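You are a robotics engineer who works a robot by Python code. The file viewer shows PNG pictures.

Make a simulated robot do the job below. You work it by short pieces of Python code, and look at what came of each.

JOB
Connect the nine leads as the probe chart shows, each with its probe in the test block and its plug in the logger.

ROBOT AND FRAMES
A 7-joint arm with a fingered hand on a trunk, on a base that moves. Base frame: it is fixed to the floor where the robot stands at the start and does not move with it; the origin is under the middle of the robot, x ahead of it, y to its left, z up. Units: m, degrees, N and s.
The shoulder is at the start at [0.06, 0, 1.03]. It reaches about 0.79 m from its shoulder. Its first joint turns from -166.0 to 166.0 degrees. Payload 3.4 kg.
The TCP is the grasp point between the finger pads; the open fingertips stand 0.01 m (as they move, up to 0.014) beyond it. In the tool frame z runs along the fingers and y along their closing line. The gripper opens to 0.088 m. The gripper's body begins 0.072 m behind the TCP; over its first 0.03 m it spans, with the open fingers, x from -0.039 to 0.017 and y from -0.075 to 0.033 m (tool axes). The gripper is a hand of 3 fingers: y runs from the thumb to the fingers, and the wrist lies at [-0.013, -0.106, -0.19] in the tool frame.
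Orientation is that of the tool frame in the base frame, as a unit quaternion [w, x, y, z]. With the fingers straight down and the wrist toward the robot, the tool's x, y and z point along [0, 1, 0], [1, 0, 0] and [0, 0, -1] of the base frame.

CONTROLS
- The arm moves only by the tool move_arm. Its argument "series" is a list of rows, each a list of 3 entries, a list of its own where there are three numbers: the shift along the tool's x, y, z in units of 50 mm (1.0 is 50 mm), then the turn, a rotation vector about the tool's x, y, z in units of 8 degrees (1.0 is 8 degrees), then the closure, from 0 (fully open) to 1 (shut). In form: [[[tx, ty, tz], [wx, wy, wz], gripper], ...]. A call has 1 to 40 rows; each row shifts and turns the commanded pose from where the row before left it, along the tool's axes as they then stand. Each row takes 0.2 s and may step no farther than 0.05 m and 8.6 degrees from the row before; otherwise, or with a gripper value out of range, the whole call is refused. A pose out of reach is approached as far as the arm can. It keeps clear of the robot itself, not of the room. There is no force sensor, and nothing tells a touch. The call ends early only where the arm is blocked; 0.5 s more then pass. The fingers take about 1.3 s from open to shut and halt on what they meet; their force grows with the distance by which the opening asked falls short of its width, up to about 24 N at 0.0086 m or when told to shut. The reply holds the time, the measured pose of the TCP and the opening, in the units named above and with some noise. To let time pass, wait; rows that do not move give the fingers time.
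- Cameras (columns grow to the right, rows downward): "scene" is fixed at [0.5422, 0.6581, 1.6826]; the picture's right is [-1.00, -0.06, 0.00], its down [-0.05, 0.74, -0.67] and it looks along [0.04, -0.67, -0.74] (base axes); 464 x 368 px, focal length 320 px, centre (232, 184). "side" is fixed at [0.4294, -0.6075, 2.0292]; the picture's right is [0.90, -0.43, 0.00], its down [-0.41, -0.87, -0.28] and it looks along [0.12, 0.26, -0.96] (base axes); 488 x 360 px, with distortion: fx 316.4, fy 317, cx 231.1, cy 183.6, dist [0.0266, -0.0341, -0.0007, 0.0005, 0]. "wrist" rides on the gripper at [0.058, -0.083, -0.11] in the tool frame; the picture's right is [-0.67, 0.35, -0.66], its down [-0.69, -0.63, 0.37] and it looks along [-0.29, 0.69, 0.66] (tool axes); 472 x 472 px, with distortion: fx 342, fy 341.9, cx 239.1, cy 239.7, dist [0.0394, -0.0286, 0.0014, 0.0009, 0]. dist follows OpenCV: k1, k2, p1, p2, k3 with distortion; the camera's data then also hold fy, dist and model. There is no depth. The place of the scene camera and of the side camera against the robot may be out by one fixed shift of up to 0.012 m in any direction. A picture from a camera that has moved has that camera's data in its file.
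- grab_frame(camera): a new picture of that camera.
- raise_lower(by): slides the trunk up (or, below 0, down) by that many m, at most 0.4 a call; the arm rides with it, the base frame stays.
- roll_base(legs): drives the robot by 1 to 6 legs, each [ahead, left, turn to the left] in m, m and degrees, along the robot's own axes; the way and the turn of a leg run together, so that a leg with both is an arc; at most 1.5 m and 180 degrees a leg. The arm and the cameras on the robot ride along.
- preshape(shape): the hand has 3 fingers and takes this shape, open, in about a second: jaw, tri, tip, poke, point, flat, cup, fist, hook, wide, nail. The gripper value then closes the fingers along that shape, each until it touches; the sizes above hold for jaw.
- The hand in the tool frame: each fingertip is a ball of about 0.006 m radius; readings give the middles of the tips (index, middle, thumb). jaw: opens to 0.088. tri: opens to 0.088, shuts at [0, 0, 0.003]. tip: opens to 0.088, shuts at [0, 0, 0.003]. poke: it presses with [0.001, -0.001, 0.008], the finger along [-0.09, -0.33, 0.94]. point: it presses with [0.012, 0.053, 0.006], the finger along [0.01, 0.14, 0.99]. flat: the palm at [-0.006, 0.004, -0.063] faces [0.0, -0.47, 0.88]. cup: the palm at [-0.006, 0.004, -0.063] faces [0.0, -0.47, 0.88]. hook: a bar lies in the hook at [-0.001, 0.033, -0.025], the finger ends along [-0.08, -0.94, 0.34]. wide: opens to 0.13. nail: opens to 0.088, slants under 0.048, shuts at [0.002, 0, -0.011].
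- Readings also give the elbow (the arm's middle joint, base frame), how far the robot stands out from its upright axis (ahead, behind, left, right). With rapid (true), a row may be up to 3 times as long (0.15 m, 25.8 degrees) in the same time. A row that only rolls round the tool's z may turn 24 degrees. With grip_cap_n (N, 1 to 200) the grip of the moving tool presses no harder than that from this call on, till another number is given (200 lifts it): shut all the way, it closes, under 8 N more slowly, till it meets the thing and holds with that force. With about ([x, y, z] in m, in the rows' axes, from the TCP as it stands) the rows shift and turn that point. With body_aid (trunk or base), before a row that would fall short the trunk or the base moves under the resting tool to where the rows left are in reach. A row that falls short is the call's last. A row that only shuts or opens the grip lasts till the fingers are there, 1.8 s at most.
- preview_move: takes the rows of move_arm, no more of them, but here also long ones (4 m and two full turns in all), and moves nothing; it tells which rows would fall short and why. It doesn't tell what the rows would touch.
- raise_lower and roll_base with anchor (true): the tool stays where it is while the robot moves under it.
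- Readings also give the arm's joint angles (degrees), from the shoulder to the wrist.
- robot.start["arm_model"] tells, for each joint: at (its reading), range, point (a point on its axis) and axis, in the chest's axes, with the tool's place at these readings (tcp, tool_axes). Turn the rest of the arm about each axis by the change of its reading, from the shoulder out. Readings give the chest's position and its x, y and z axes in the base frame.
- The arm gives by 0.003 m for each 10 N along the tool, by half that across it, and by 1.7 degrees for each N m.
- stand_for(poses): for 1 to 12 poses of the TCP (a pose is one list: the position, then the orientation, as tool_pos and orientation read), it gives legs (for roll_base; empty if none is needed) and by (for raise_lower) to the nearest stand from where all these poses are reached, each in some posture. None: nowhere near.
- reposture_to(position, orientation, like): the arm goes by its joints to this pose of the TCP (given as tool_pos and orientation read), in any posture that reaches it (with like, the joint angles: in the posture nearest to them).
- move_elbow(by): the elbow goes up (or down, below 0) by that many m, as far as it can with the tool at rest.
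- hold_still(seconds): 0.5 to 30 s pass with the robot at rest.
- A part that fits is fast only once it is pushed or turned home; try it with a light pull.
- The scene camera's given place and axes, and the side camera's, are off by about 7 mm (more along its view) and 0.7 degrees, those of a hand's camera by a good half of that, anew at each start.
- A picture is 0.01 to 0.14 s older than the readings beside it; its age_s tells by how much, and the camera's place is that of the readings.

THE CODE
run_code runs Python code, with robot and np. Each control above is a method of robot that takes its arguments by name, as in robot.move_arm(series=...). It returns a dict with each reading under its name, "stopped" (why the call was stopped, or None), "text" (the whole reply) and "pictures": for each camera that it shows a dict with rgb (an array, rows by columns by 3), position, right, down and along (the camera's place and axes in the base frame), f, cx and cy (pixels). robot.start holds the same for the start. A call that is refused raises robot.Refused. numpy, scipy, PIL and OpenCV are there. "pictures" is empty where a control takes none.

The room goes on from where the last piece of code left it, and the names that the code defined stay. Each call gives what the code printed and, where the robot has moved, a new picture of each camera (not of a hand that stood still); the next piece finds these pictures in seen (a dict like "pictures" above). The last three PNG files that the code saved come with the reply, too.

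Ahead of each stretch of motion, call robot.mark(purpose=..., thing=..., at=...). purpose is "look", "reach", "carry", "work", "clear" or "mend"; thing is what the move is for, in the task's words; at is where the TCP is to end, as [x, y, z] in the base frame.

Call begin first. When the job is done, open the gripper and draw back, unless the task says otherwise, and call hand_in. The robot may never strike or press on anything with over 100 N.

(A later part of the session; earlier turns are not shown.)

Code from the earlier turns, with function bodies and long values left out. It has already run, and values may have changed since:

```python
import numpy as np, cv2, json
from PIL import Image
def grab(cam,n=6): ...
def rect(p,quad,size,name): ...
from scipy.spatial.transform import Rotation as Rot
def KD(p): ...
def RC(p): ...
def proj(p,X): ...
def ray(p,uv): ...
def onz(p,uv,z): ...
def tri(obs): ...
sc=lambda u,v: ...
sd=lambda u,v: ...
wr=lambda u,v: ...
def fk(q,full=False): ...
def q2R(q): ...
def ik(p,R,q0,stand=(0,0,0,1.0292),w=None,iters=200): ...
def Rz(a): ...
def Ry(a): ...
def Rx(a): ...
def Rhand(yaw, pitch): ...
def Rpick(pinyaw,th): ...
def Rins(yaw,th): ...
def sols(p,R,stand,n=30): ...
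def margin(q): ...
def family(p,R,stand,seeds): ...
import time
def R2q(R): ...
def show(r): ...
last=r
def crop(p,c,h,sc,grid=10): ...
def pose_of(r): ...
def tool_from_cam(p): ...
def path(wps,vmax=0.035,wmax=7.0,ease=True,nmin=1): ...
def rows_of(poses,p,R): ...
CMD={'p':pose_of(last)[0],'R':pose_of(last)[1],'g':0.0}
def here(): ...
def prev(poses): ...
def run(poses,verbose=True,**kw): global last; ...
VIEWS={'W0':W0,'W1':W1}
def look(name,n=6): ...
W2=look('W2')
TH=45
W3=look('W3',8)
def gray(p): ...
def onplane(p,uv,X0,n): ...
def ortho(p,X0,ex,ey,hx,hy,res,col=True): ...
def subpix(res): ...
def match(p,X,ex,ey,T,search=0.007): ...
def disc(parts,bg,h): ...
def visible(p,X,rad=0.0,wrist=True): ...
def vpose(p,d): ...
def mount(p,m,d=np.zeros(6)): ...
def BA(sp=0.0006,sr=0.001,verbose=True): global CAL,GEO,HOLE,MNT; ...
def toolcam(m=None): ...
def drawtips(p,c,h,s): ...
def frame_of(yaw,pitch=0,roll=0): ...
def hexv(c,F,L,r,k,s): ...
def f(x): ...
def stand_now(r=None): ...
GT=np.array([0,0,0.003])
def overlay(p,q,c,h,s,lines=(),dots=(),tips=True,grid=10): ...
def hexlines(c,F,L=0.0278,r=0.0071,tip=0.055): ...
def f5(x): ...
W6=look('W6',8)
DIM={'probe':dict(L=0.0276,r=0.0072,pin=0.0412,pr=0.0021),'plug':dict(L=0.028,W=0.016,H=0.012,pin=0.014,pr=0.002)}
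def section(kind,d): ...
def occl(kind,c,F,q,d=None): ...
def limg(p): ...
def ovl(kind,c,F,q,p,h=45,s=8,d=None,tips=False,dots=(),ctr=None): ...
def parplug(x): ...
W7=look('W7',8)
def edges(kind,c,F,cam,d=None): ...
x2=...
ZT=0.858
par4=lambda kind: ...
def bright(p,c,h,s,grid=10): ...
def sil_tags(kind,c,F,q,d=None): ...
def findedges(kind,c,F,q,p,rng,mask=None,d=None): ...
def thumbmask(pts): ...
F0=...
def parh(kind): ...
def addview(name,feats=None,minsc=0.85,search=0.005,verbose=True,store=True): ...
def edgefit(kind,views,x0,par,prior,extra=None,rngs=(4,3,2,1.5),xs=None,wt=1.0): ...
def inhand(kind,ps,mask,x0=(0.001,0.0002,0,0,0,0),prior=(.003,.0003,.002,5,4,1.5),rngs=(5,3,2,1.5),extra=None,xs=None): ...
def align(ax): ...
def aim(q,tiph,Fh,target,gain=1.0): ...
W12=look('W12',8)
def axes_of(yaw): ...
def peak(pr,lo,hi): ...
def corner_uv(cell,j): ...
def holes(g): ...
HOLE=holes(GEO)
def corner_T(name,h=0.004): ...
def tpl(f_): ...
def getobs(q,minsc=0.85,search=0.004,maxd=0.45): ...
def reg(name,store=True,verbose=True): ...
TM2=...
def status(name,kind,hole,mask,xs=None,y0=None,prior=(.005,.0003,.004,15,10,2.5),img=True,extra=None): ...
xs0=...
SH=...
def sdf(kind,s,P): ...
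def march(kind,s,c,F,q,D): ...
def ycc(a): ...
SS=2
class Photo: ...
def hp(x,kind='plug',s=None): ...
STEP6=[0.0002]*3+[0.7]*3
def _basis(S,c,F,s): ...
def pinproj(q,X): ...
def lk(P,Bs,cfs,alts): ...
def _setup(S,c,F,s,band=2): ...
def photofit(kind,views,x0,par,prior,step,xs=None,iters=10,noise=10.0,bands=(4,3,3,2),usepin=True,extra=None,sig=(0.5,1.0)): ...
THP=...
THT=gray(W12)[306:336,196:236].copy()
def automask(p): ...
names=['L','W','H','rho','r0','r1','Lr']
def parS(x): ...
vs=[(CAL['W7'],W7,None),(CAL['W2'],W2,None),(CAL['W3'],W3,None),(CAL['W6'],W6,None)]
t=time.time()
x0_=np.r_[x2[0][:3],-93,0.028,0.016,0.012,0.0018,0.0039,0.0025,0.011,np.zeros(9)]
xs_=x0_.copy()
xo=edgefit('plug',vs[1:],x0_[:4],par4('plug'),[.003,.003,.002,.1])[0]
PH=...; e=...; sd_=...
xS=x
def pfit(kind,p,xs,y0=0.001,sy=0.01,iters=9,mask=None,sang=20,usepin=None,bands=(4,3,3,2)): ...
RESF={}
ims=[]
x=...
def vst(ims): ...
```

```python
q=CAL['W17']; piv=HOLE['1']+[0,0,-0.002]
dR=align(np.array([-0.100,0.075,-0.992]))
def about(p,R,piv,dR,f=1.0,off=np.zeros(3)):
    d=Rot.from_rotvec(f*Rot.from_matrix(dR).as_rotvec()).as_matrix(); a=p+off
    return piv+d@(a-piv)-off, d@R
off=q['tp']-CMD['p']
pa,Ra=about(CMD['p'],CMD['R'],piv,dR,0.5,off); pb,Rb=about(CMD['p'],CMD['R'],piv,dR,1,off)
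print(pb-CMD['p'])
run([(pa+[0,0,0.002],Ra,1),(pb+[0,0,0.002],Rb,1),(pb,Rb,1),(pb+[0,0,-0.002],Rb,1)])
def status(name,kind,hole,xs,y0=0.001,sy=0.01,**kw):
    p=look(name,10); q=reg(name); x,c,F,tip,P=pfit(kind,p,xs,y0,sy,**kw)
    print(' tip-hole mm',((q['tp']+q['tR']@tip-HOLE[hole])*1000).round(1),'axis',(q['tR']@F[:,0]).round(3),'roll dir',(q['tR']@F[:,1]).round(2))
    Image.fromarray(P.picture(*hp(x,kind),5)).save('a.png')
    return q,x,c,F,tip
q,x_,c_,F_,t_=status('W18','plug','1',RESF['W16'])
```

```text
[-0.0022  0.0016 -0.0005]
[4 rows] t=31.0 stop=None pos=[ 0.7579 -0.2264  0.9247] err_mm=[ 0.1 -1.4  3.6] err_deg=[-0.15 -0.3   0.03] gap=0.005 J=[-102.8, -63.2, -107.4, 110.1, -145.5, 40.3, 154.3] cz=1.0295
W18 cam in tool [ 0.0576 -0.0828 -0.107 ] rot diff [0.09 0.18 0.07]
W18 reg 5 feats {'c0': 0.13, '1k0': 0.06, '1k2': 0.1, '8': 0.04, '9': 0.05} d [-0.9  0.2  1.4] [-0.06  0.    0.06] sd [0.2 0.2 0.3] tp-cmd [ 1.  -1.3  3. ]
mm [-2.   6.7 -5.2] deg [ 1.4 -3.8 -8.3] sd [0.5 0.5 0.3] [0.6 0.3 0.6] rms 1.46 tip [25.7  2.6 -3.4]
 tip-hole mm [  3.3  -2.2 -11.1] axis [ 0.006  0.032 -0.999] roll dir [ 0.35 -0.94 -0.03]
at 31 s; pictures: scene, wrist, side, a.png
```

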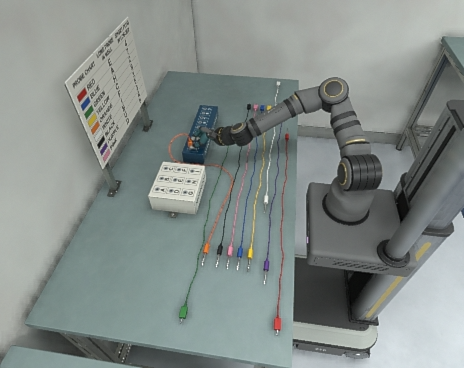

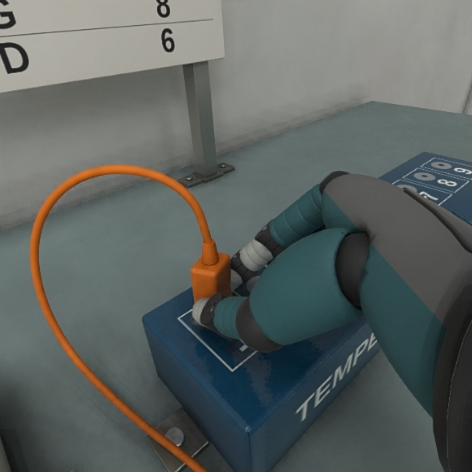

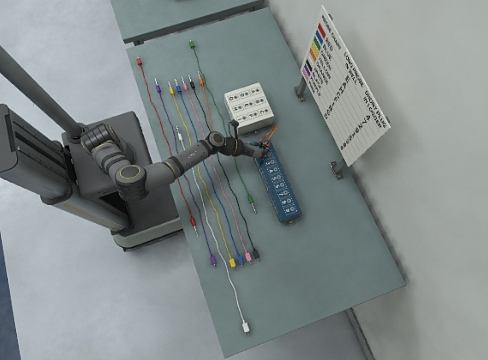

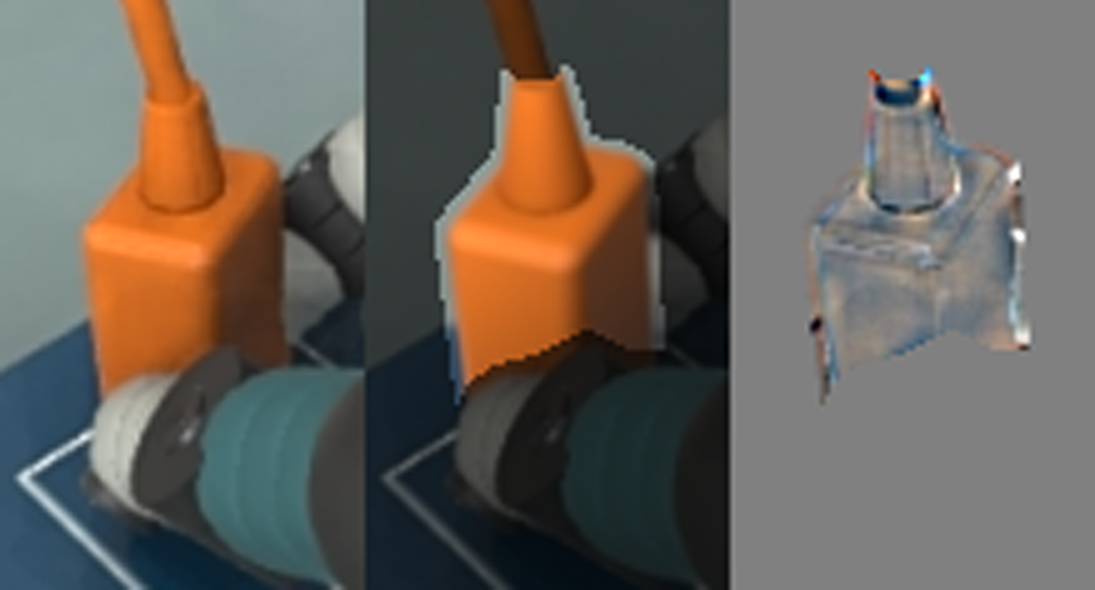

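```python
p0=CMD['p'].copy(); R0=CMD['R']
run([(p0+[0,0,-0.003],R0,1),(p0+[0,0,-0.006],R0,1),(p0+[0,0,-0.009],R0,1)])
q,x_,c_,F_,t_=status('W19','plug','1',x_)
def on_axis(q,tip,hole,F,depth_hint=None):
    """slide the fit along the line of sight until the pin lies on the hole's axis"""
    tw=q['tp']+q['tR']@tip; d=tw-q['position']; d/=np.linalg.norm(d); e=tw-HOLE[hole]
    k=-(e[:2]@d[:2])/(d[:2]@d[:2]); print(' on axis: shift along ray',round(k*1000,1),'tip-hole',((e+k*d)*1000).round(1)); return e+k*d
on_axis(q,t_,'1',F_)
```

```text
[3 rows] t=32.2 stop=None pos=[ 0.756  -0.2262  0.9185] err_mm=[-1.8 -1.2  6.4] err_deg=[-0.36 -0.6   0.05] gap=0.0053 J=[-102.7, -64.7, -107.7, 110.2, -147.5, 40.8, 154.8] cz=1.0294
W19 cam in tool [ 0.0594 -0.0837 -0.1085] rot diff [ 0.1  -0.09  0.08]
W19 reg 7 feats {'t1': 0.49, 'c0': 0.16, '1k0': 0.1, '1k2': 0.15, '7': 0.13, '8': 0.04, '9': 0.03} d [-0.2 -1.4  0.1] [ 0.09  0.09 -0.06] sd [0.2 0.2 0.3] tp-cmd [-0.1 -1.1  6.8]
mm [-2.9  6.6 -5.5] deg [ 1.7 -2.8 -7.7] sd [0.5 0.4 0.2] [0.5 0.4 0.6] rms 1.34 tip [24.9  2.9 -4.2]
 tip-hole mm [  3.1  -1.9 -15.4] axis [ 0.031  0.03  -0.999] roll dir [ 0.35 -0.94 -0.02]
 on axis: shift along ray -5.3 tip-hole [  0.2   0.3 -11.5]
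at 32 s; pictures: scene, wrist, side, a.png
```

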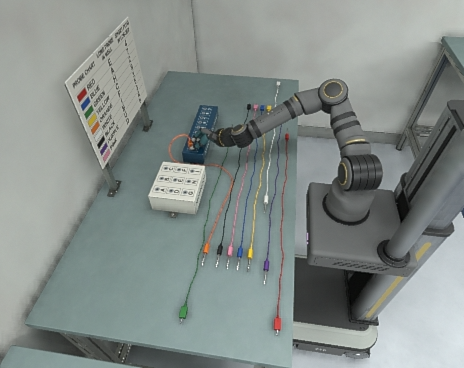

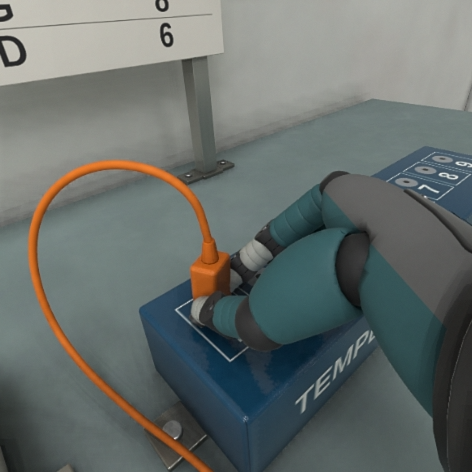

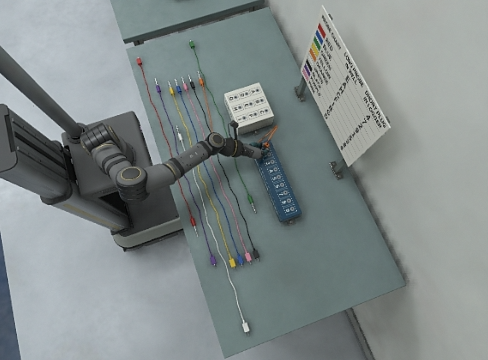

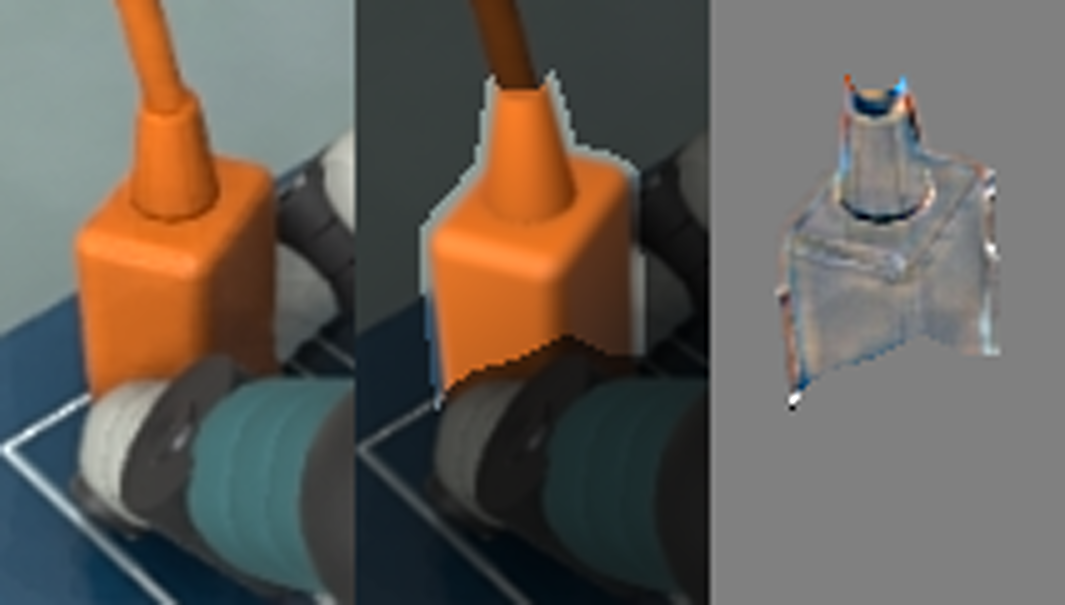

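```python
p0=CMD['p'].copy(); R0=CMD['R']
run([(p0+[0,0,0.0055],R0,1),(p0+[0,0,0.0055],R0,0.74),(p0+[0.0015,-0.0005,0.012],R0,0.74),(p0+[0.003,-0.001,0.0185],R0,0.74)])
p=look('W20',10); q=reg('W20'); print(last['fingertips'])
def inhole(kind,q,p,hole,depth,roll,mask,iters=8,free=False,usepin=False):
    s=SH[kind]
    def par(x):
        F=Rot.from_rotvec(np.radians([x[4],x[5],0])).as_matrix()@Rz(x[3])@Ry(90)
        return [(HOLE[hole]+[x[0],x[1],0]-F[:,0]*(s['L']/2+x[2]),F,s)]
    sg=0.0003 if not free else 0.003
    x,sd_,e,PH=photofit(kind,[(q,p,mask)],[0,0,depth,roll,0,0],par,[sg,sg,.01,30,2,2],STEP6,iters=iters,usepin=usepin)
    print('in hole: lateral',(x[:2]*1000).round(1),'gap under grip mm',round(x[2]*1000,1),'+-',round(sd_[2]*1000,1),'roll,tilt',x[3:].round(1),'rms',round(e,2))
    return x,par(x)[0],PH[0]
xo,cfs,P=inhole('plug',q,p,'1',0.002,200,automask(p))
Image.fromarray(P.picture(*cfs,5)).save('a.png')
Image.fromarray(bright(p,(215,310),60,8)).save('b.png')
```

```text
[4 rows] t=34.6 stop=None pos=[ 0.7608 -0.2272  0.9293] err_mm=[ 0.  -1.2 -1.3] err_deg=[-0.15 -0.04 -0.09] gap=0.0213 J=[-103.0, -62.8, -106.8, 109.1, -143.4, 39.9, 152.6] cz=1.0296
W20 cam in tool [ 0.0584 -0.0812 -0.1092] rot diff [0.12 0.01 0.08]
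W20 reg 5 feats {'c0': 0.14, '1k0': 0.15, '1k2': 0.02, '8': 0.05, '9': 0.03} d [-0.1  0.5  0.3] [-0.02  0.03  0.03] sd [0.2 0.2 0.3] tp-cmd [ 1.6 -2.1 -0.8]
[[-0.0002, 0.0171, 0.0043], [-0.0066, -0.0032, -0.04], [-0.0016, -0.0196, 0.0031]]
in hole: lateral [ 0.3 -0.1] gap under grip mm 0.1 +- 0.3 roll,tilt [200.6   1.5  -0.1] rms 1.59
at 35 s; pictures: scene, wrist, side, a.png, b.png
```

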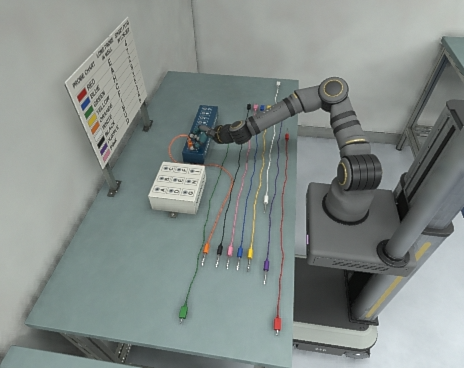

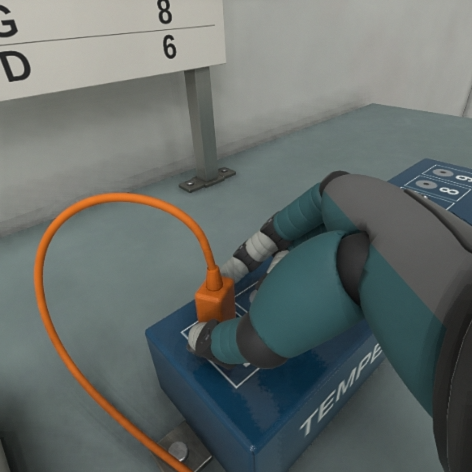

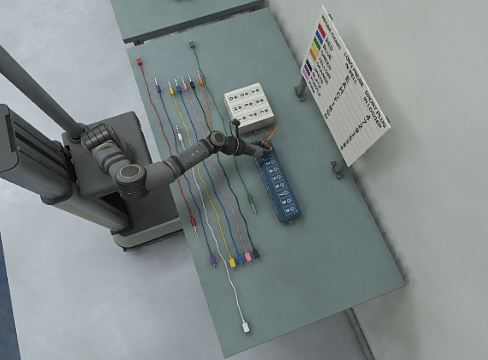

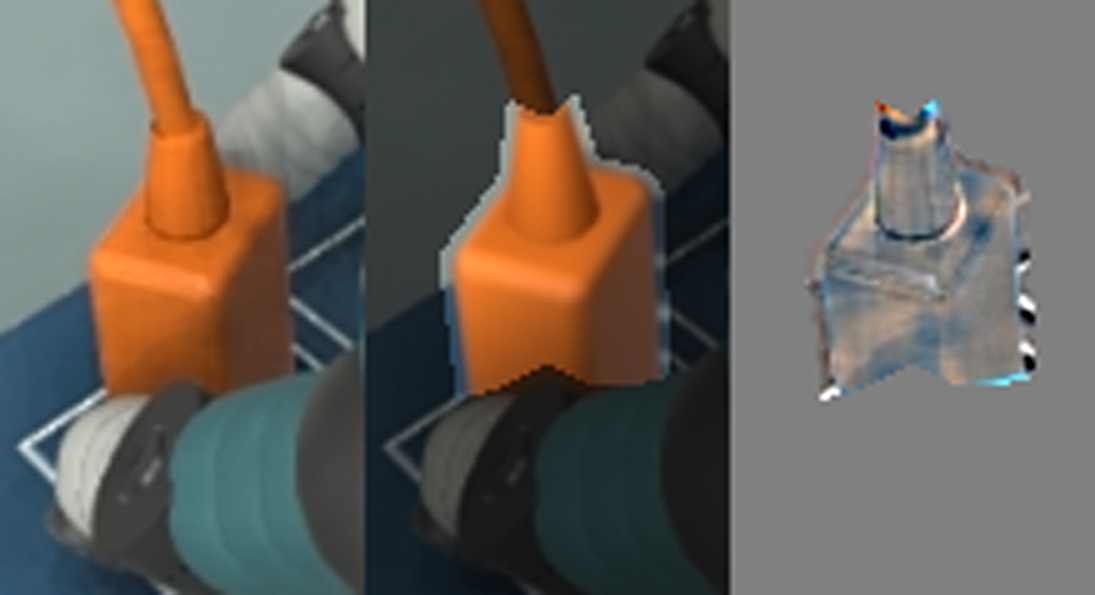

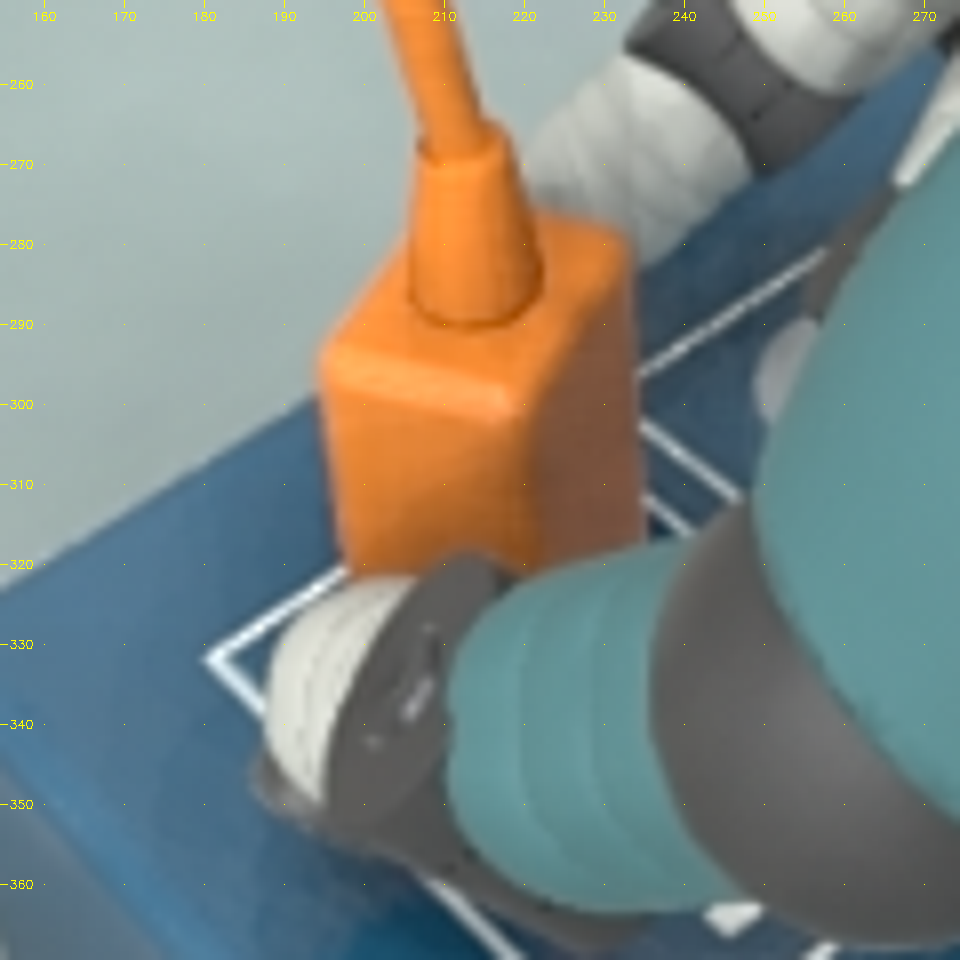

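```python
names2=['W','H','rho','r0','r1','Lr']
def parC(x):
    s=dict(SH['plug'],**dict(zip(names2,x[:6]))); o=[]
    for i in range(3):
        y=x[6+4*i:10+4*i]; F=Rot.from_rotvec(np.radians([y[2],y[3],0])).as_matrix()@Rz(y[1])@Ry(90)
        o.append((HOLE['1']-F[:,0]*(s['L']/2+y[0]),F,s))
    return o
vs=[(CAL[k],VIEWS[k],automask(VIEWS[k])) for k in('W18','W19','W20')]
x0_=np.r_[[0.0166,0.013,0.0022,0.004,0.0023,0.011],0.007,200,0,0,0.002,200,0,0,0.001,200,0,0]
x,sd_,e,PH=photofit('plug',vs,x0_,parC,[.002]*6+[.01,20,1.5,1.5]*2+[.01,20,.5,.5],[.0003]*6+[.0002,.7,.7,.7]*3,iters=8,usepin=False)
print((x[:6]*1000).round(2),(sd_[:6]*1000).round(2),x[6:].reshape(3,4)*[1000,1,1,1],e); xC=x
Image.fromarray(PH[2].picture(*parC(x)[2],5)).save('a.png')
for k,cfs in zip(('W18','W19','W20'),parC(x)):
    qq=CAL[k]; print(k,'centre in F0',(F0.T@(qq['tR'].T@(cfs[0]-qq['tp'])-GT)*1000).round(1))
```

```text
[17.01 13.07  2.43  3.86  2.39 10.14] [0.13 0.07 0.09 0.04 0.03 0.1 ] [[  5.8326 200.8822   1.9036   0.0215]
 [  1.063  201.0334   2.2703  -1.5631]
 [  1.0156 199.7312   0.7497  -0.7269]] 1.3899374457007827
W18 centre in F0 [-5.4  3.6 -3.5]
W19 centre in F0 [-5.8  4.  -4.1]
W20 centre in F0 [ 4.3 -1.2 -0. ]
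at 35 s; pictures: a.png
```

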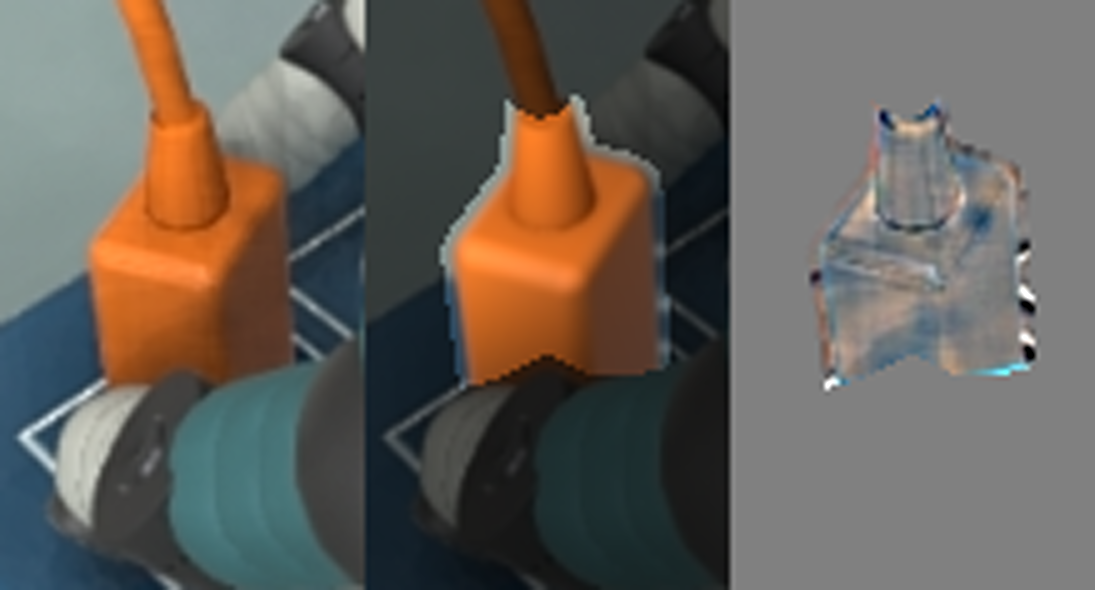

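```python
SH['plug'].update(dict(zip(names2,xC[:6])))
def inhole(kind,q,p,hole,gap,roll,mask,iters=7,usepin=False,st=0.7):
    s=SH[kind]
    def par(x):
        F=Rot.from_rotvec(np.radians([x[4],x[5],0])).as_matrix()@Rz(x[3])@Ry(90)
        return [(HOLE[hole]+[x[0],x[1],0]-F[:,0]*(s['L']/2+x[2]),F,s)]
    x,sd_,e,PH=photofit(kind,[(q,p,mask)],[0,0,gap,roll,0,0],par,[.00015,.00015,.01,30,st,st],STEP6,iters=iters,usepin=usepin)
    c=par(x)[0][0]
    print('in hole: lateral',(x[:2]*1000).round(1),'gap mm',round(x[2]*1000,1),'+-',round(sd_[2]*1000,1),'roll,tilt',x[3:].round(1),'rms',round(e,2),'centre in F0',(F0.T@(q['tR'].T@(c-q['tp'])-GT)*1000).round(1))
    return x,par(x)[0],PH[0]
R0=CMD['R']; p0=CMD['p']-R0[:,1]*0.003+[0,0,-0.002]
run([(p0,R0,0.80),(p0,R0,1.0),(p0+[0,0,-0.003],R0,1),(p0+[0,0,-0.0065],R0,1)],grip_cap_n=20)
p=look('W21',10); q=reg('W21'); xo,cfs,P=inhole('plug',q,p,'1',0.001,200,automask(p))
Image.fromarray(P.picture(*cfs,5)).save('a.png')
```

```text
[4 rows] t=36.2 stop=None pos=[ 0.7594 -0.2259  0.9236] err_mm=[-0.3 -2.6  1.9] err_deg=[-0.23 -0.42 -0.02] gap=0.0129 J=[-103.1, -64.2, -107.0, 109.6, -145.5, 40.9, 153.4] cz=1.0303
W21 cam in tool [ 0.0588 -0.0818 -0.1098] rot diff [0.04 0.08 0.01]
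W21 reg 5 feats {'c0': 0.06, '1k0': 0.19, '1k2': 0.07, '8': 0.05, '9': 0.03} d [0.7 1.  0.1] [-0.    0.01 -0.01] sd [0.2 0.2 0.3] tp-cmd [ 1.4 -2.6  2.6]
in hole: lateral [0.  0.1] gap mm 0.8 +- 0.2 roll,tilt [198.4  -1.1   0.2] rms 1.47 centre in F0 [-0.5  1.6 -1.3]
at 36 s; pictures: scene, wrist, side, a.png
```

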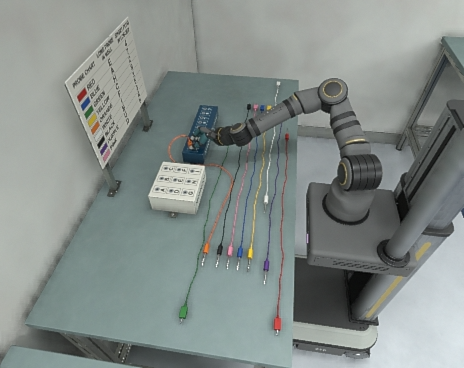

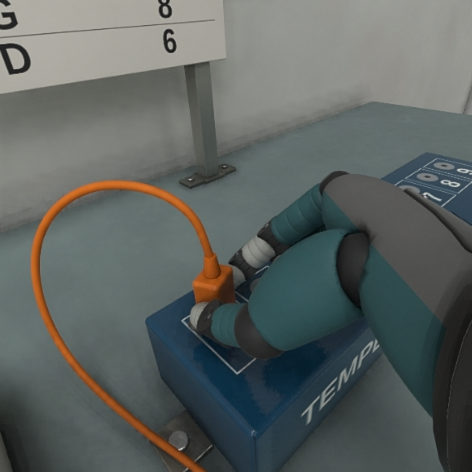

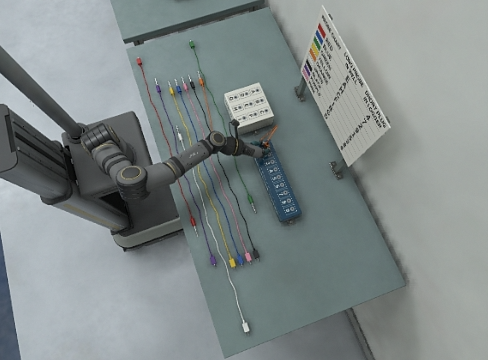

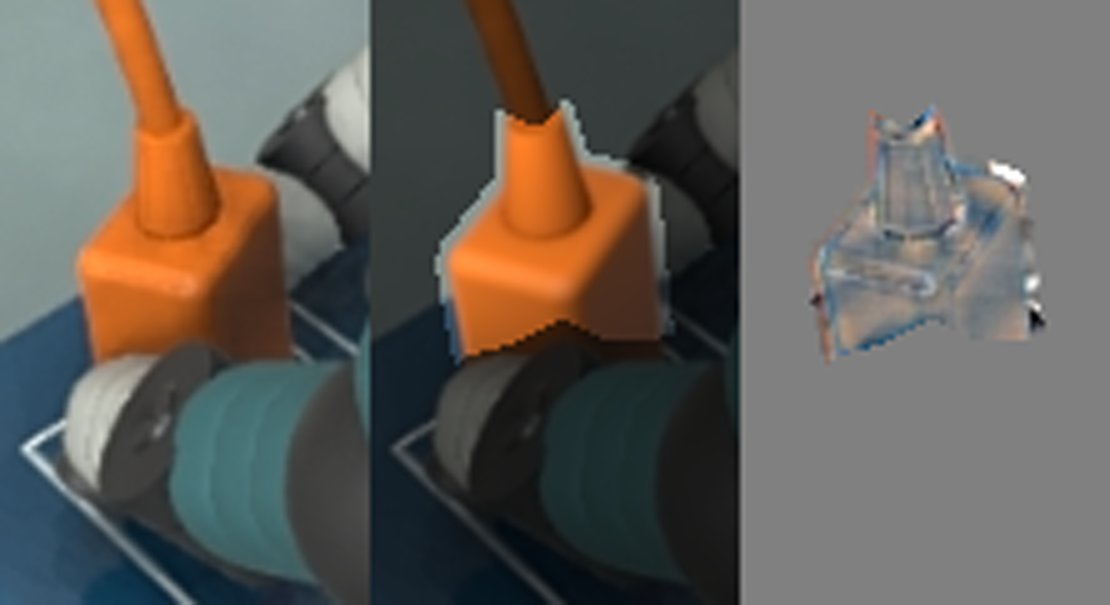

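```python
p0=CMD['p'].copy(); R0=CMD['R']
run([(p0+[0,0,0.004],R0,1),(p0+[0,0,0.008],R0,1)])
p=look('W22',10); q=reg('W22'); xo,cfs,P=inhole('plug',q,p,'1',0.001,200,automask(p))
Image.fromarray(P.picture(*cfs,5)).save('a.png')
```

```text
[2 rows] t=37.0 stop=None pos=[ 0.76   -0.2257  0.9261] err_mm=[ 0.3 -2.4 -3.6] err_deg=[-0.08 -0.14 -0.19] gap=0.012 J=[-102.9, -63.4, -106.5, 109.8, -144.1, 40.8, 152.7] cz=1.0292
W22 cam in tool [ 0.0586 -0.0835 -0.1088] rot diff [ 0.08  0.16 -0.16]
W22 reg 5 feats {'c0': 0.13, '1k0': 0.16, '1k2': 0.07, '8': 0.05, '9': 0.07} d [ 0.5 -0.2  0.4] [ 0.02 -0.02  0.04] sd [0.2 0.2 0.3] tp-cmd [ 1.6 -2.2 -3.4]
in hole: lateral [0.  0.2] gap mm 0.2 +- 0.2 roll,tilt [200.   -1.3  -0.3] rms 1.32 centre in F0 [ 2.   1.5 -0.7]
at 37 s; pictures: scene, wrist, side, a.png
```

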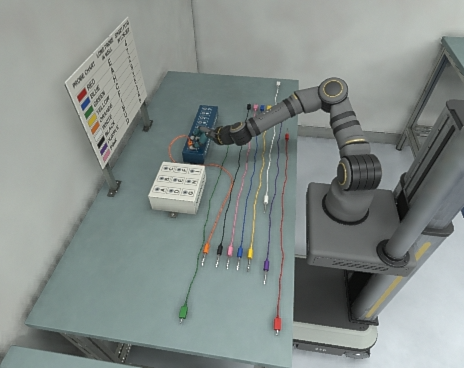

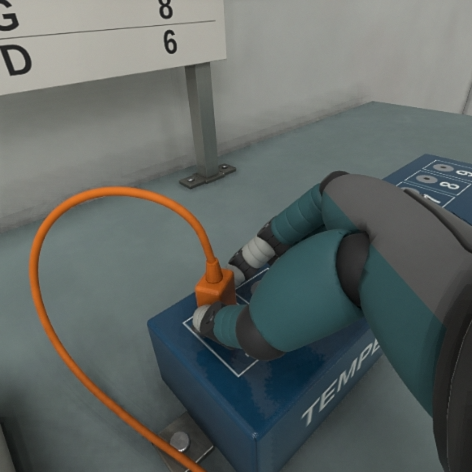

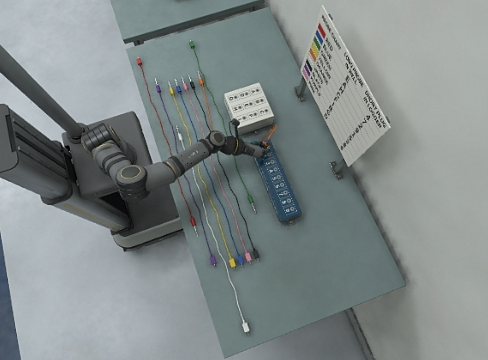

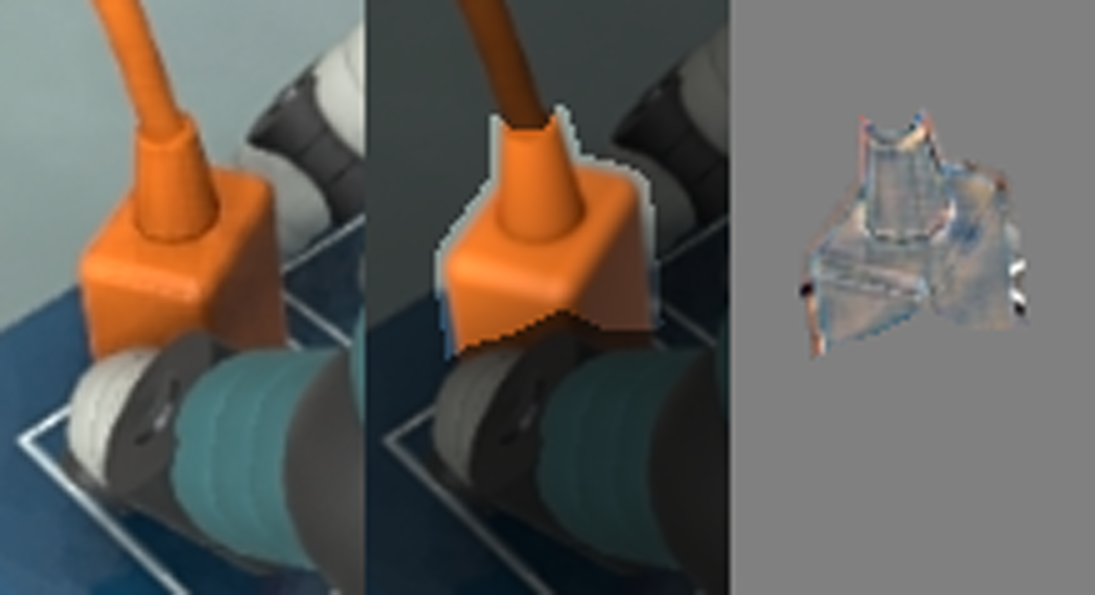

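```python
S4=grab('scene',12); D4=grab('side',12)
def topview(p,q,c,h,res=0.0005,z=0.864):
    return ortho(dict(q,rgb=p['rgb']),[c[0],c[1],z],[0,-1,0],[-1,0,0],h,h,res)
def tv(c,h=0.06,res=0.0002,z=0.864,ims=None,lines=()):
    o=[]
    for p,k in zip(ims or (S4,D4),'SD'):
        a=topview(p,CAL[k],c,h,res,z).copy(); px=lambda X:(int((c[1]+h-X[1])/res),int((c[0]+h-X[0])/res))
        g=0.02 if h<0.1 else 0.05 if h<0.3 else 0.1
        for gx in np.arange(np.ceil((c[0]-h)/g)*g,c[0]+h,g):
            cv2.putText(a,'%.2f'%gx,(0,px((gx,0))[1]+4),0,0.4,(255,255,0),1)
            for gy in np.arange(np.ceil((c[1]-h)/g)*g,c[1]+h,g): cv2.circle(a,px((gx,gy)),1,(255,255,0),-1)
        for gy in np.arange(np.ceil((c[1]-h)/g)*g,c[1]+h,g): cv2.putText(a,'%.2f'%gy,(px((0,gy))[0]-18,12),0,0.4,(255,255,0),1)
        for A,B in lines: cv2.line(a,px(A),px(B),(255,0,255),1,cv2.LINE_AA)
        o.append(a)
    return np.hstack(o)
Image.fromarray(tv((0.63,-0.38),0.07)).save('a.png')
Image.fromarray(tv((0.66,-0.15),0.29,0.0008)).save('b.png')
```

```text
at 37 s; pictures: a.png, b.png
```

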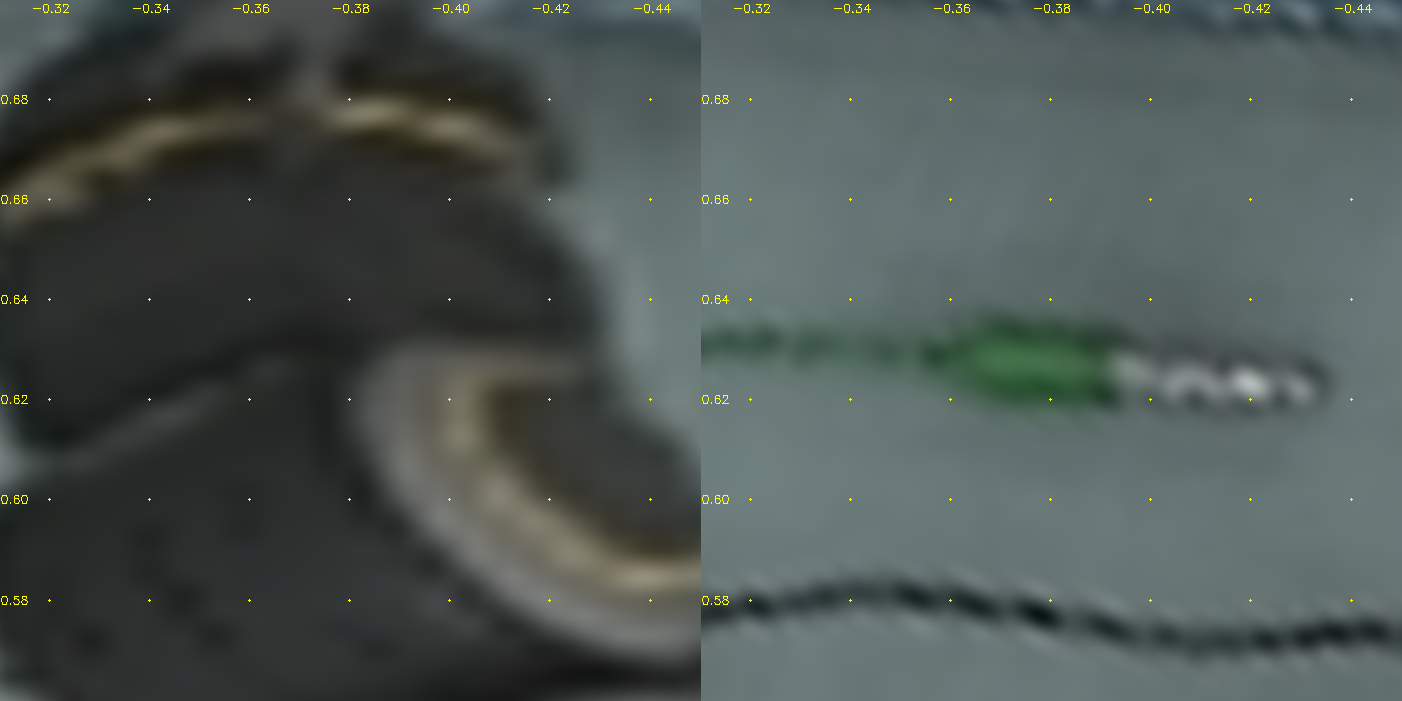

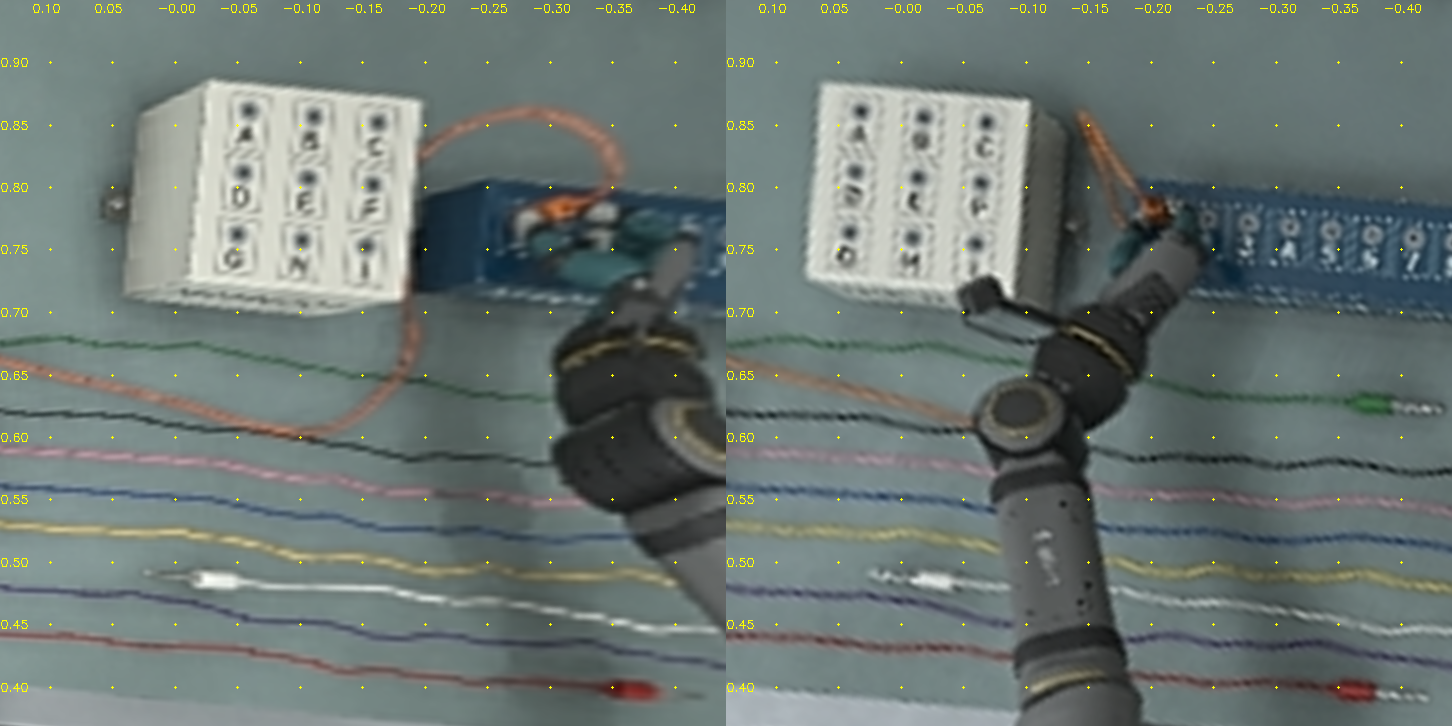

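```python
OFF=np.array([0.0014,-0.0013,0.0])
def release(dz=-0.0035,g=0.74,back=0.03):
    p0=CMD['p']+[0,0,dz]; R0=CMD['R']
    return [(p0,R0,1),(p0,R0,g)], (p0-R0[:,2]*back,R0,g)
def hover_pose(c,yaw,back=0.002,h=0.022):
    Rg=Rpick(yaw,TH); F=frame_of(yaw)
    G=np.r_[c[:2],ZT+0.006]-F[:,0]*back
    return G-Rg@GT-OFF+[0,0,h]-F[:,0]*0.004,Rg
robot.mark(purpose='clear',thing='plug of the orange lead',at=(CMD['p']-CMD['R'][:,2]*0.03).round(3).tolist())
r1,w=release()
run(r1)
ph,Rg=hover_pose(np.array([0.6272,-0.379]),-95.3)
robot.mark(purpose='reach',thing='probe of the green lead',at=[0.627,-0.375,0.866])
pp=path([here(),w,(np.array([0.66,-0.31,0.975]),Rhand(60,95),0.74),(ph+[0,0.008,0.025],Rg,0.74),(ph,Rg,0.74)],vmax=0.03,wmax=7.5); prev(pp); run(pp)
p=look('W23',8); q=reg('W23')
DIM['probe'].update(rho=0.0)
x,sd_,e,n=edgefit('probe',[(q,p,None)],[0.627,-0.379,ZT+0.0063,-95.3],par4('probe'),[.003,.003,.0004,5],rngs=(6,4,3,2,1.5)); print(x,sd_,e,n); GP=x
Image.fromarray(ovl('probe',x[:3],frame_of(x[3]),q,p,60,8,None,True)).save('a.png')
```

```text
[2 rows] t=38.7 stop=None pos=[ 0.7608 -0.2247  0.926 ] err_mm=[ 1.1 -1.4 -0.2] err_deg=[-0.08 -0.14 -0.19] gap=0.0232 J=[-103.1, -62.7, -107.2, 109.8, -144.4, 40.4, 153.8] cz=1.0305
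every row is in reach
fingertips at the last pose, as now bent (base frame): [[0.644, -0.375, 0.886], [0.628, -0.347, 0.923], [0.609, -0.371, 0.886]]
[18 rows] t=42.9 stop=None pos=[ 0.6249 -0.3693  0.8879] err_mm=[-1.7  0.3 -0.2] err_deg=[-0.13  0.15  0.15] gap=0.0238 J=[-99.0, -46.8, -120.4, 110.7, -128.8, 38.9, 47.4] cz=1.0305
W23 cam in tool [ 0.0581 -0.0801 -0.1071] rot diff [-0.01  0.06  0.11]
W23 reg 4 feats {'t2': 0.08, 't3': 0.03, 't4': 0.05, 't5': 0.1} d [-0.7  0.8  0.4] [ 0.01 -0.   -0.  ] sd [0.4 0.2 0.2] tp-cmd [ 0.4 -1.1 -1.9]
[  0.6271  -0.3781   0.865  -94.5436] [0.0003 0.0005 0.0002 0.2439] 0.16290042110167244 113
at 43 s; pictures: scene, wrist, side, a.png
```

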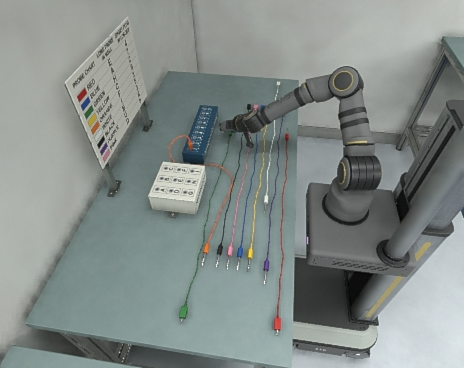

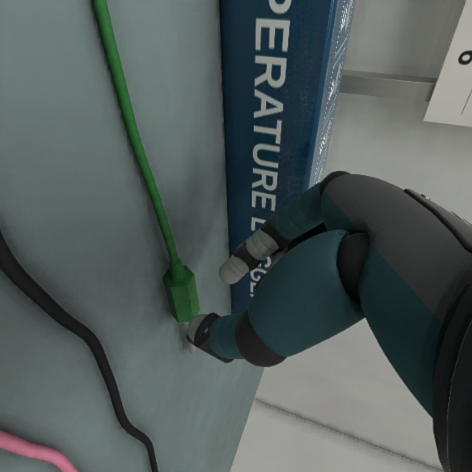

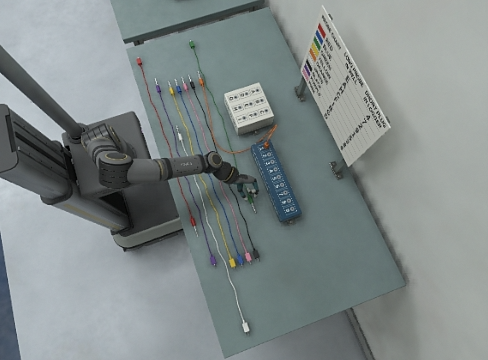

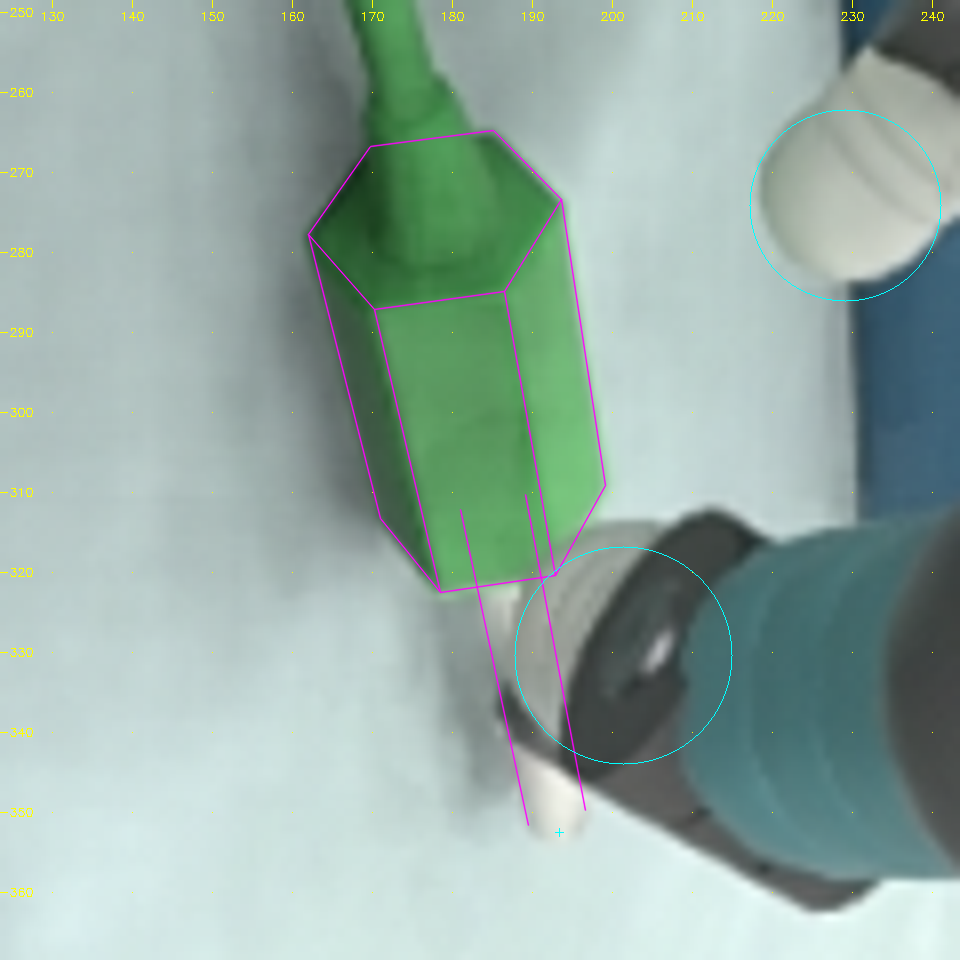

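```python
ZT=0.8586
def grasp_pose(c,yaw,off,back=0.002,dz=0.0047,yoff=0.0015):
    Rg=Rpick(yaw,TH); F=frame_of(yaw)
    G=np.r_[c[:2],ZT+dz]-F[:,0]*back-Rg[:,1]*yoff
    return G-Rg@GT-off,Rg
pg,Rg=grasp_pose(GP[:3],GP[3],np.array([0.0008,-0.001,0.0007]))
run(path([here(),(pg+[0,0,0.010],Rg,0.74),(pg,Rg,0.74)],vmax=0.012))
p=look('W24',6); q=reg('W24'); print('G',q['tp']+q['tR']@GT,'probe in F0',(F0.T@(q['tR'].T@(GP[:3]-q['tp'])-GT)*1000).round(1))
Image.fromarray(ovl('probe',GP[:3],frame_of(GP[3]),q,p,60,6,None,True)).save('b.png')
```

```text
[3 rows] t=44.0 stop=None pos=[ 0.6262 -0.3746  0.8683] err_mm=[ 1.  -1.7  3.6] err_deg=[-0.48 -0.19 -0.2 ] gap=0.0239 J=[-99.4, -50.8, -121.6, 110.2, -134.3, 39.9, 49.4] cz=1.0284
W24 cam in tool [ 0.0583 -0.0829 -0.1089] rot diff [-0.01  0.08  0.07]
W24 reg 3 feats {'t2': 0.17, 't3': 0.18, 't4': 0.1} d [-0.   1.4  0.1] [ 0.02 -0.    0.01] sd [0.5 0.2 0.2] tp-cmd [ 1.1 -0.9  2.9]
G [ 0.6261 -0.3759  0.8655] probe in F0 [ 2.1  1.2 -0.6]
at 44 s; pictures: scene, wrist, side, b.png
```

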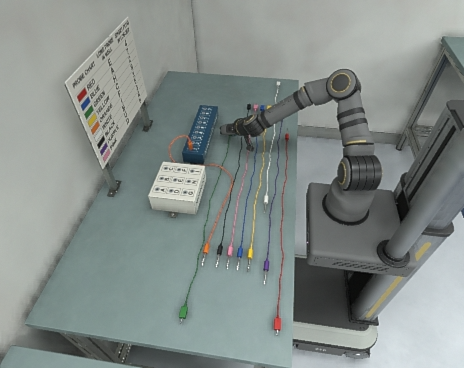

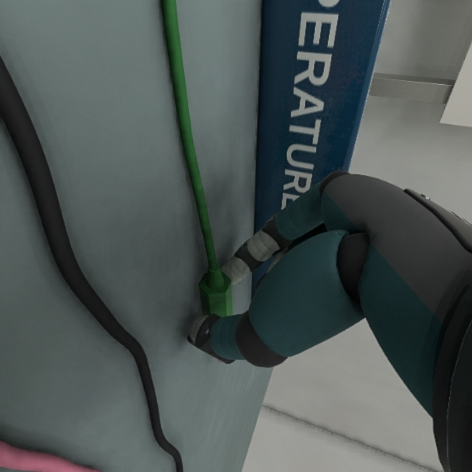

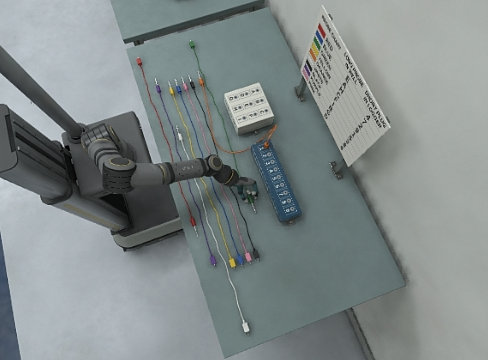

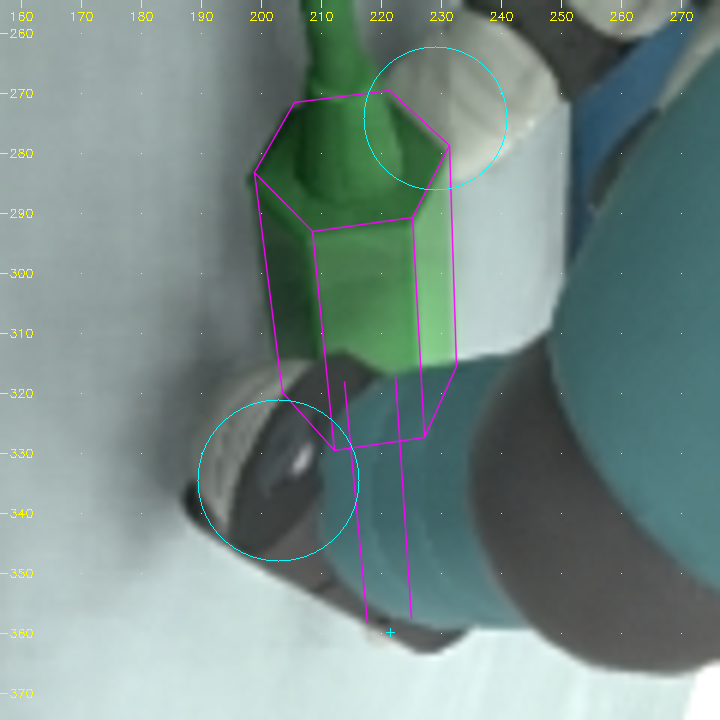

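```python
p0=CMD['p']+[0,0,0.0012]; R0=CMD['R']
run([(p0,R0,0.8),(p0,R0,1.0)],grip_cap_n=12)
p=look('W25',6); print(last['fingertips'])
Image.fromarray(bright(p,(215,310),60,6)).save('a.png')
```

```text
[2 rows] t=45.0 stop=None pos=[ 0.6267 -0.3744  0.8685] err_mm=[ 1.5 -1.5  2.6] err_deg=[-0.37 -0.09 -0.15] gap=0.0152 J=[-99.3, -50.6, -121.5, 110.2, -134.1, 39.9, 49.3] cz=1.0282
W25 cam in tool [ 0.0585 -0.083  -0.1088] rot diff [-0.02  0.19  0.14]
[[-0.0008, 0.0101, 0.0033], [-0.0074, -0.0034, -0.0446], [-0.0001, -0.0103, 0.0008]]
at 45 s; pictures: scene, wrist, side, a.png
```

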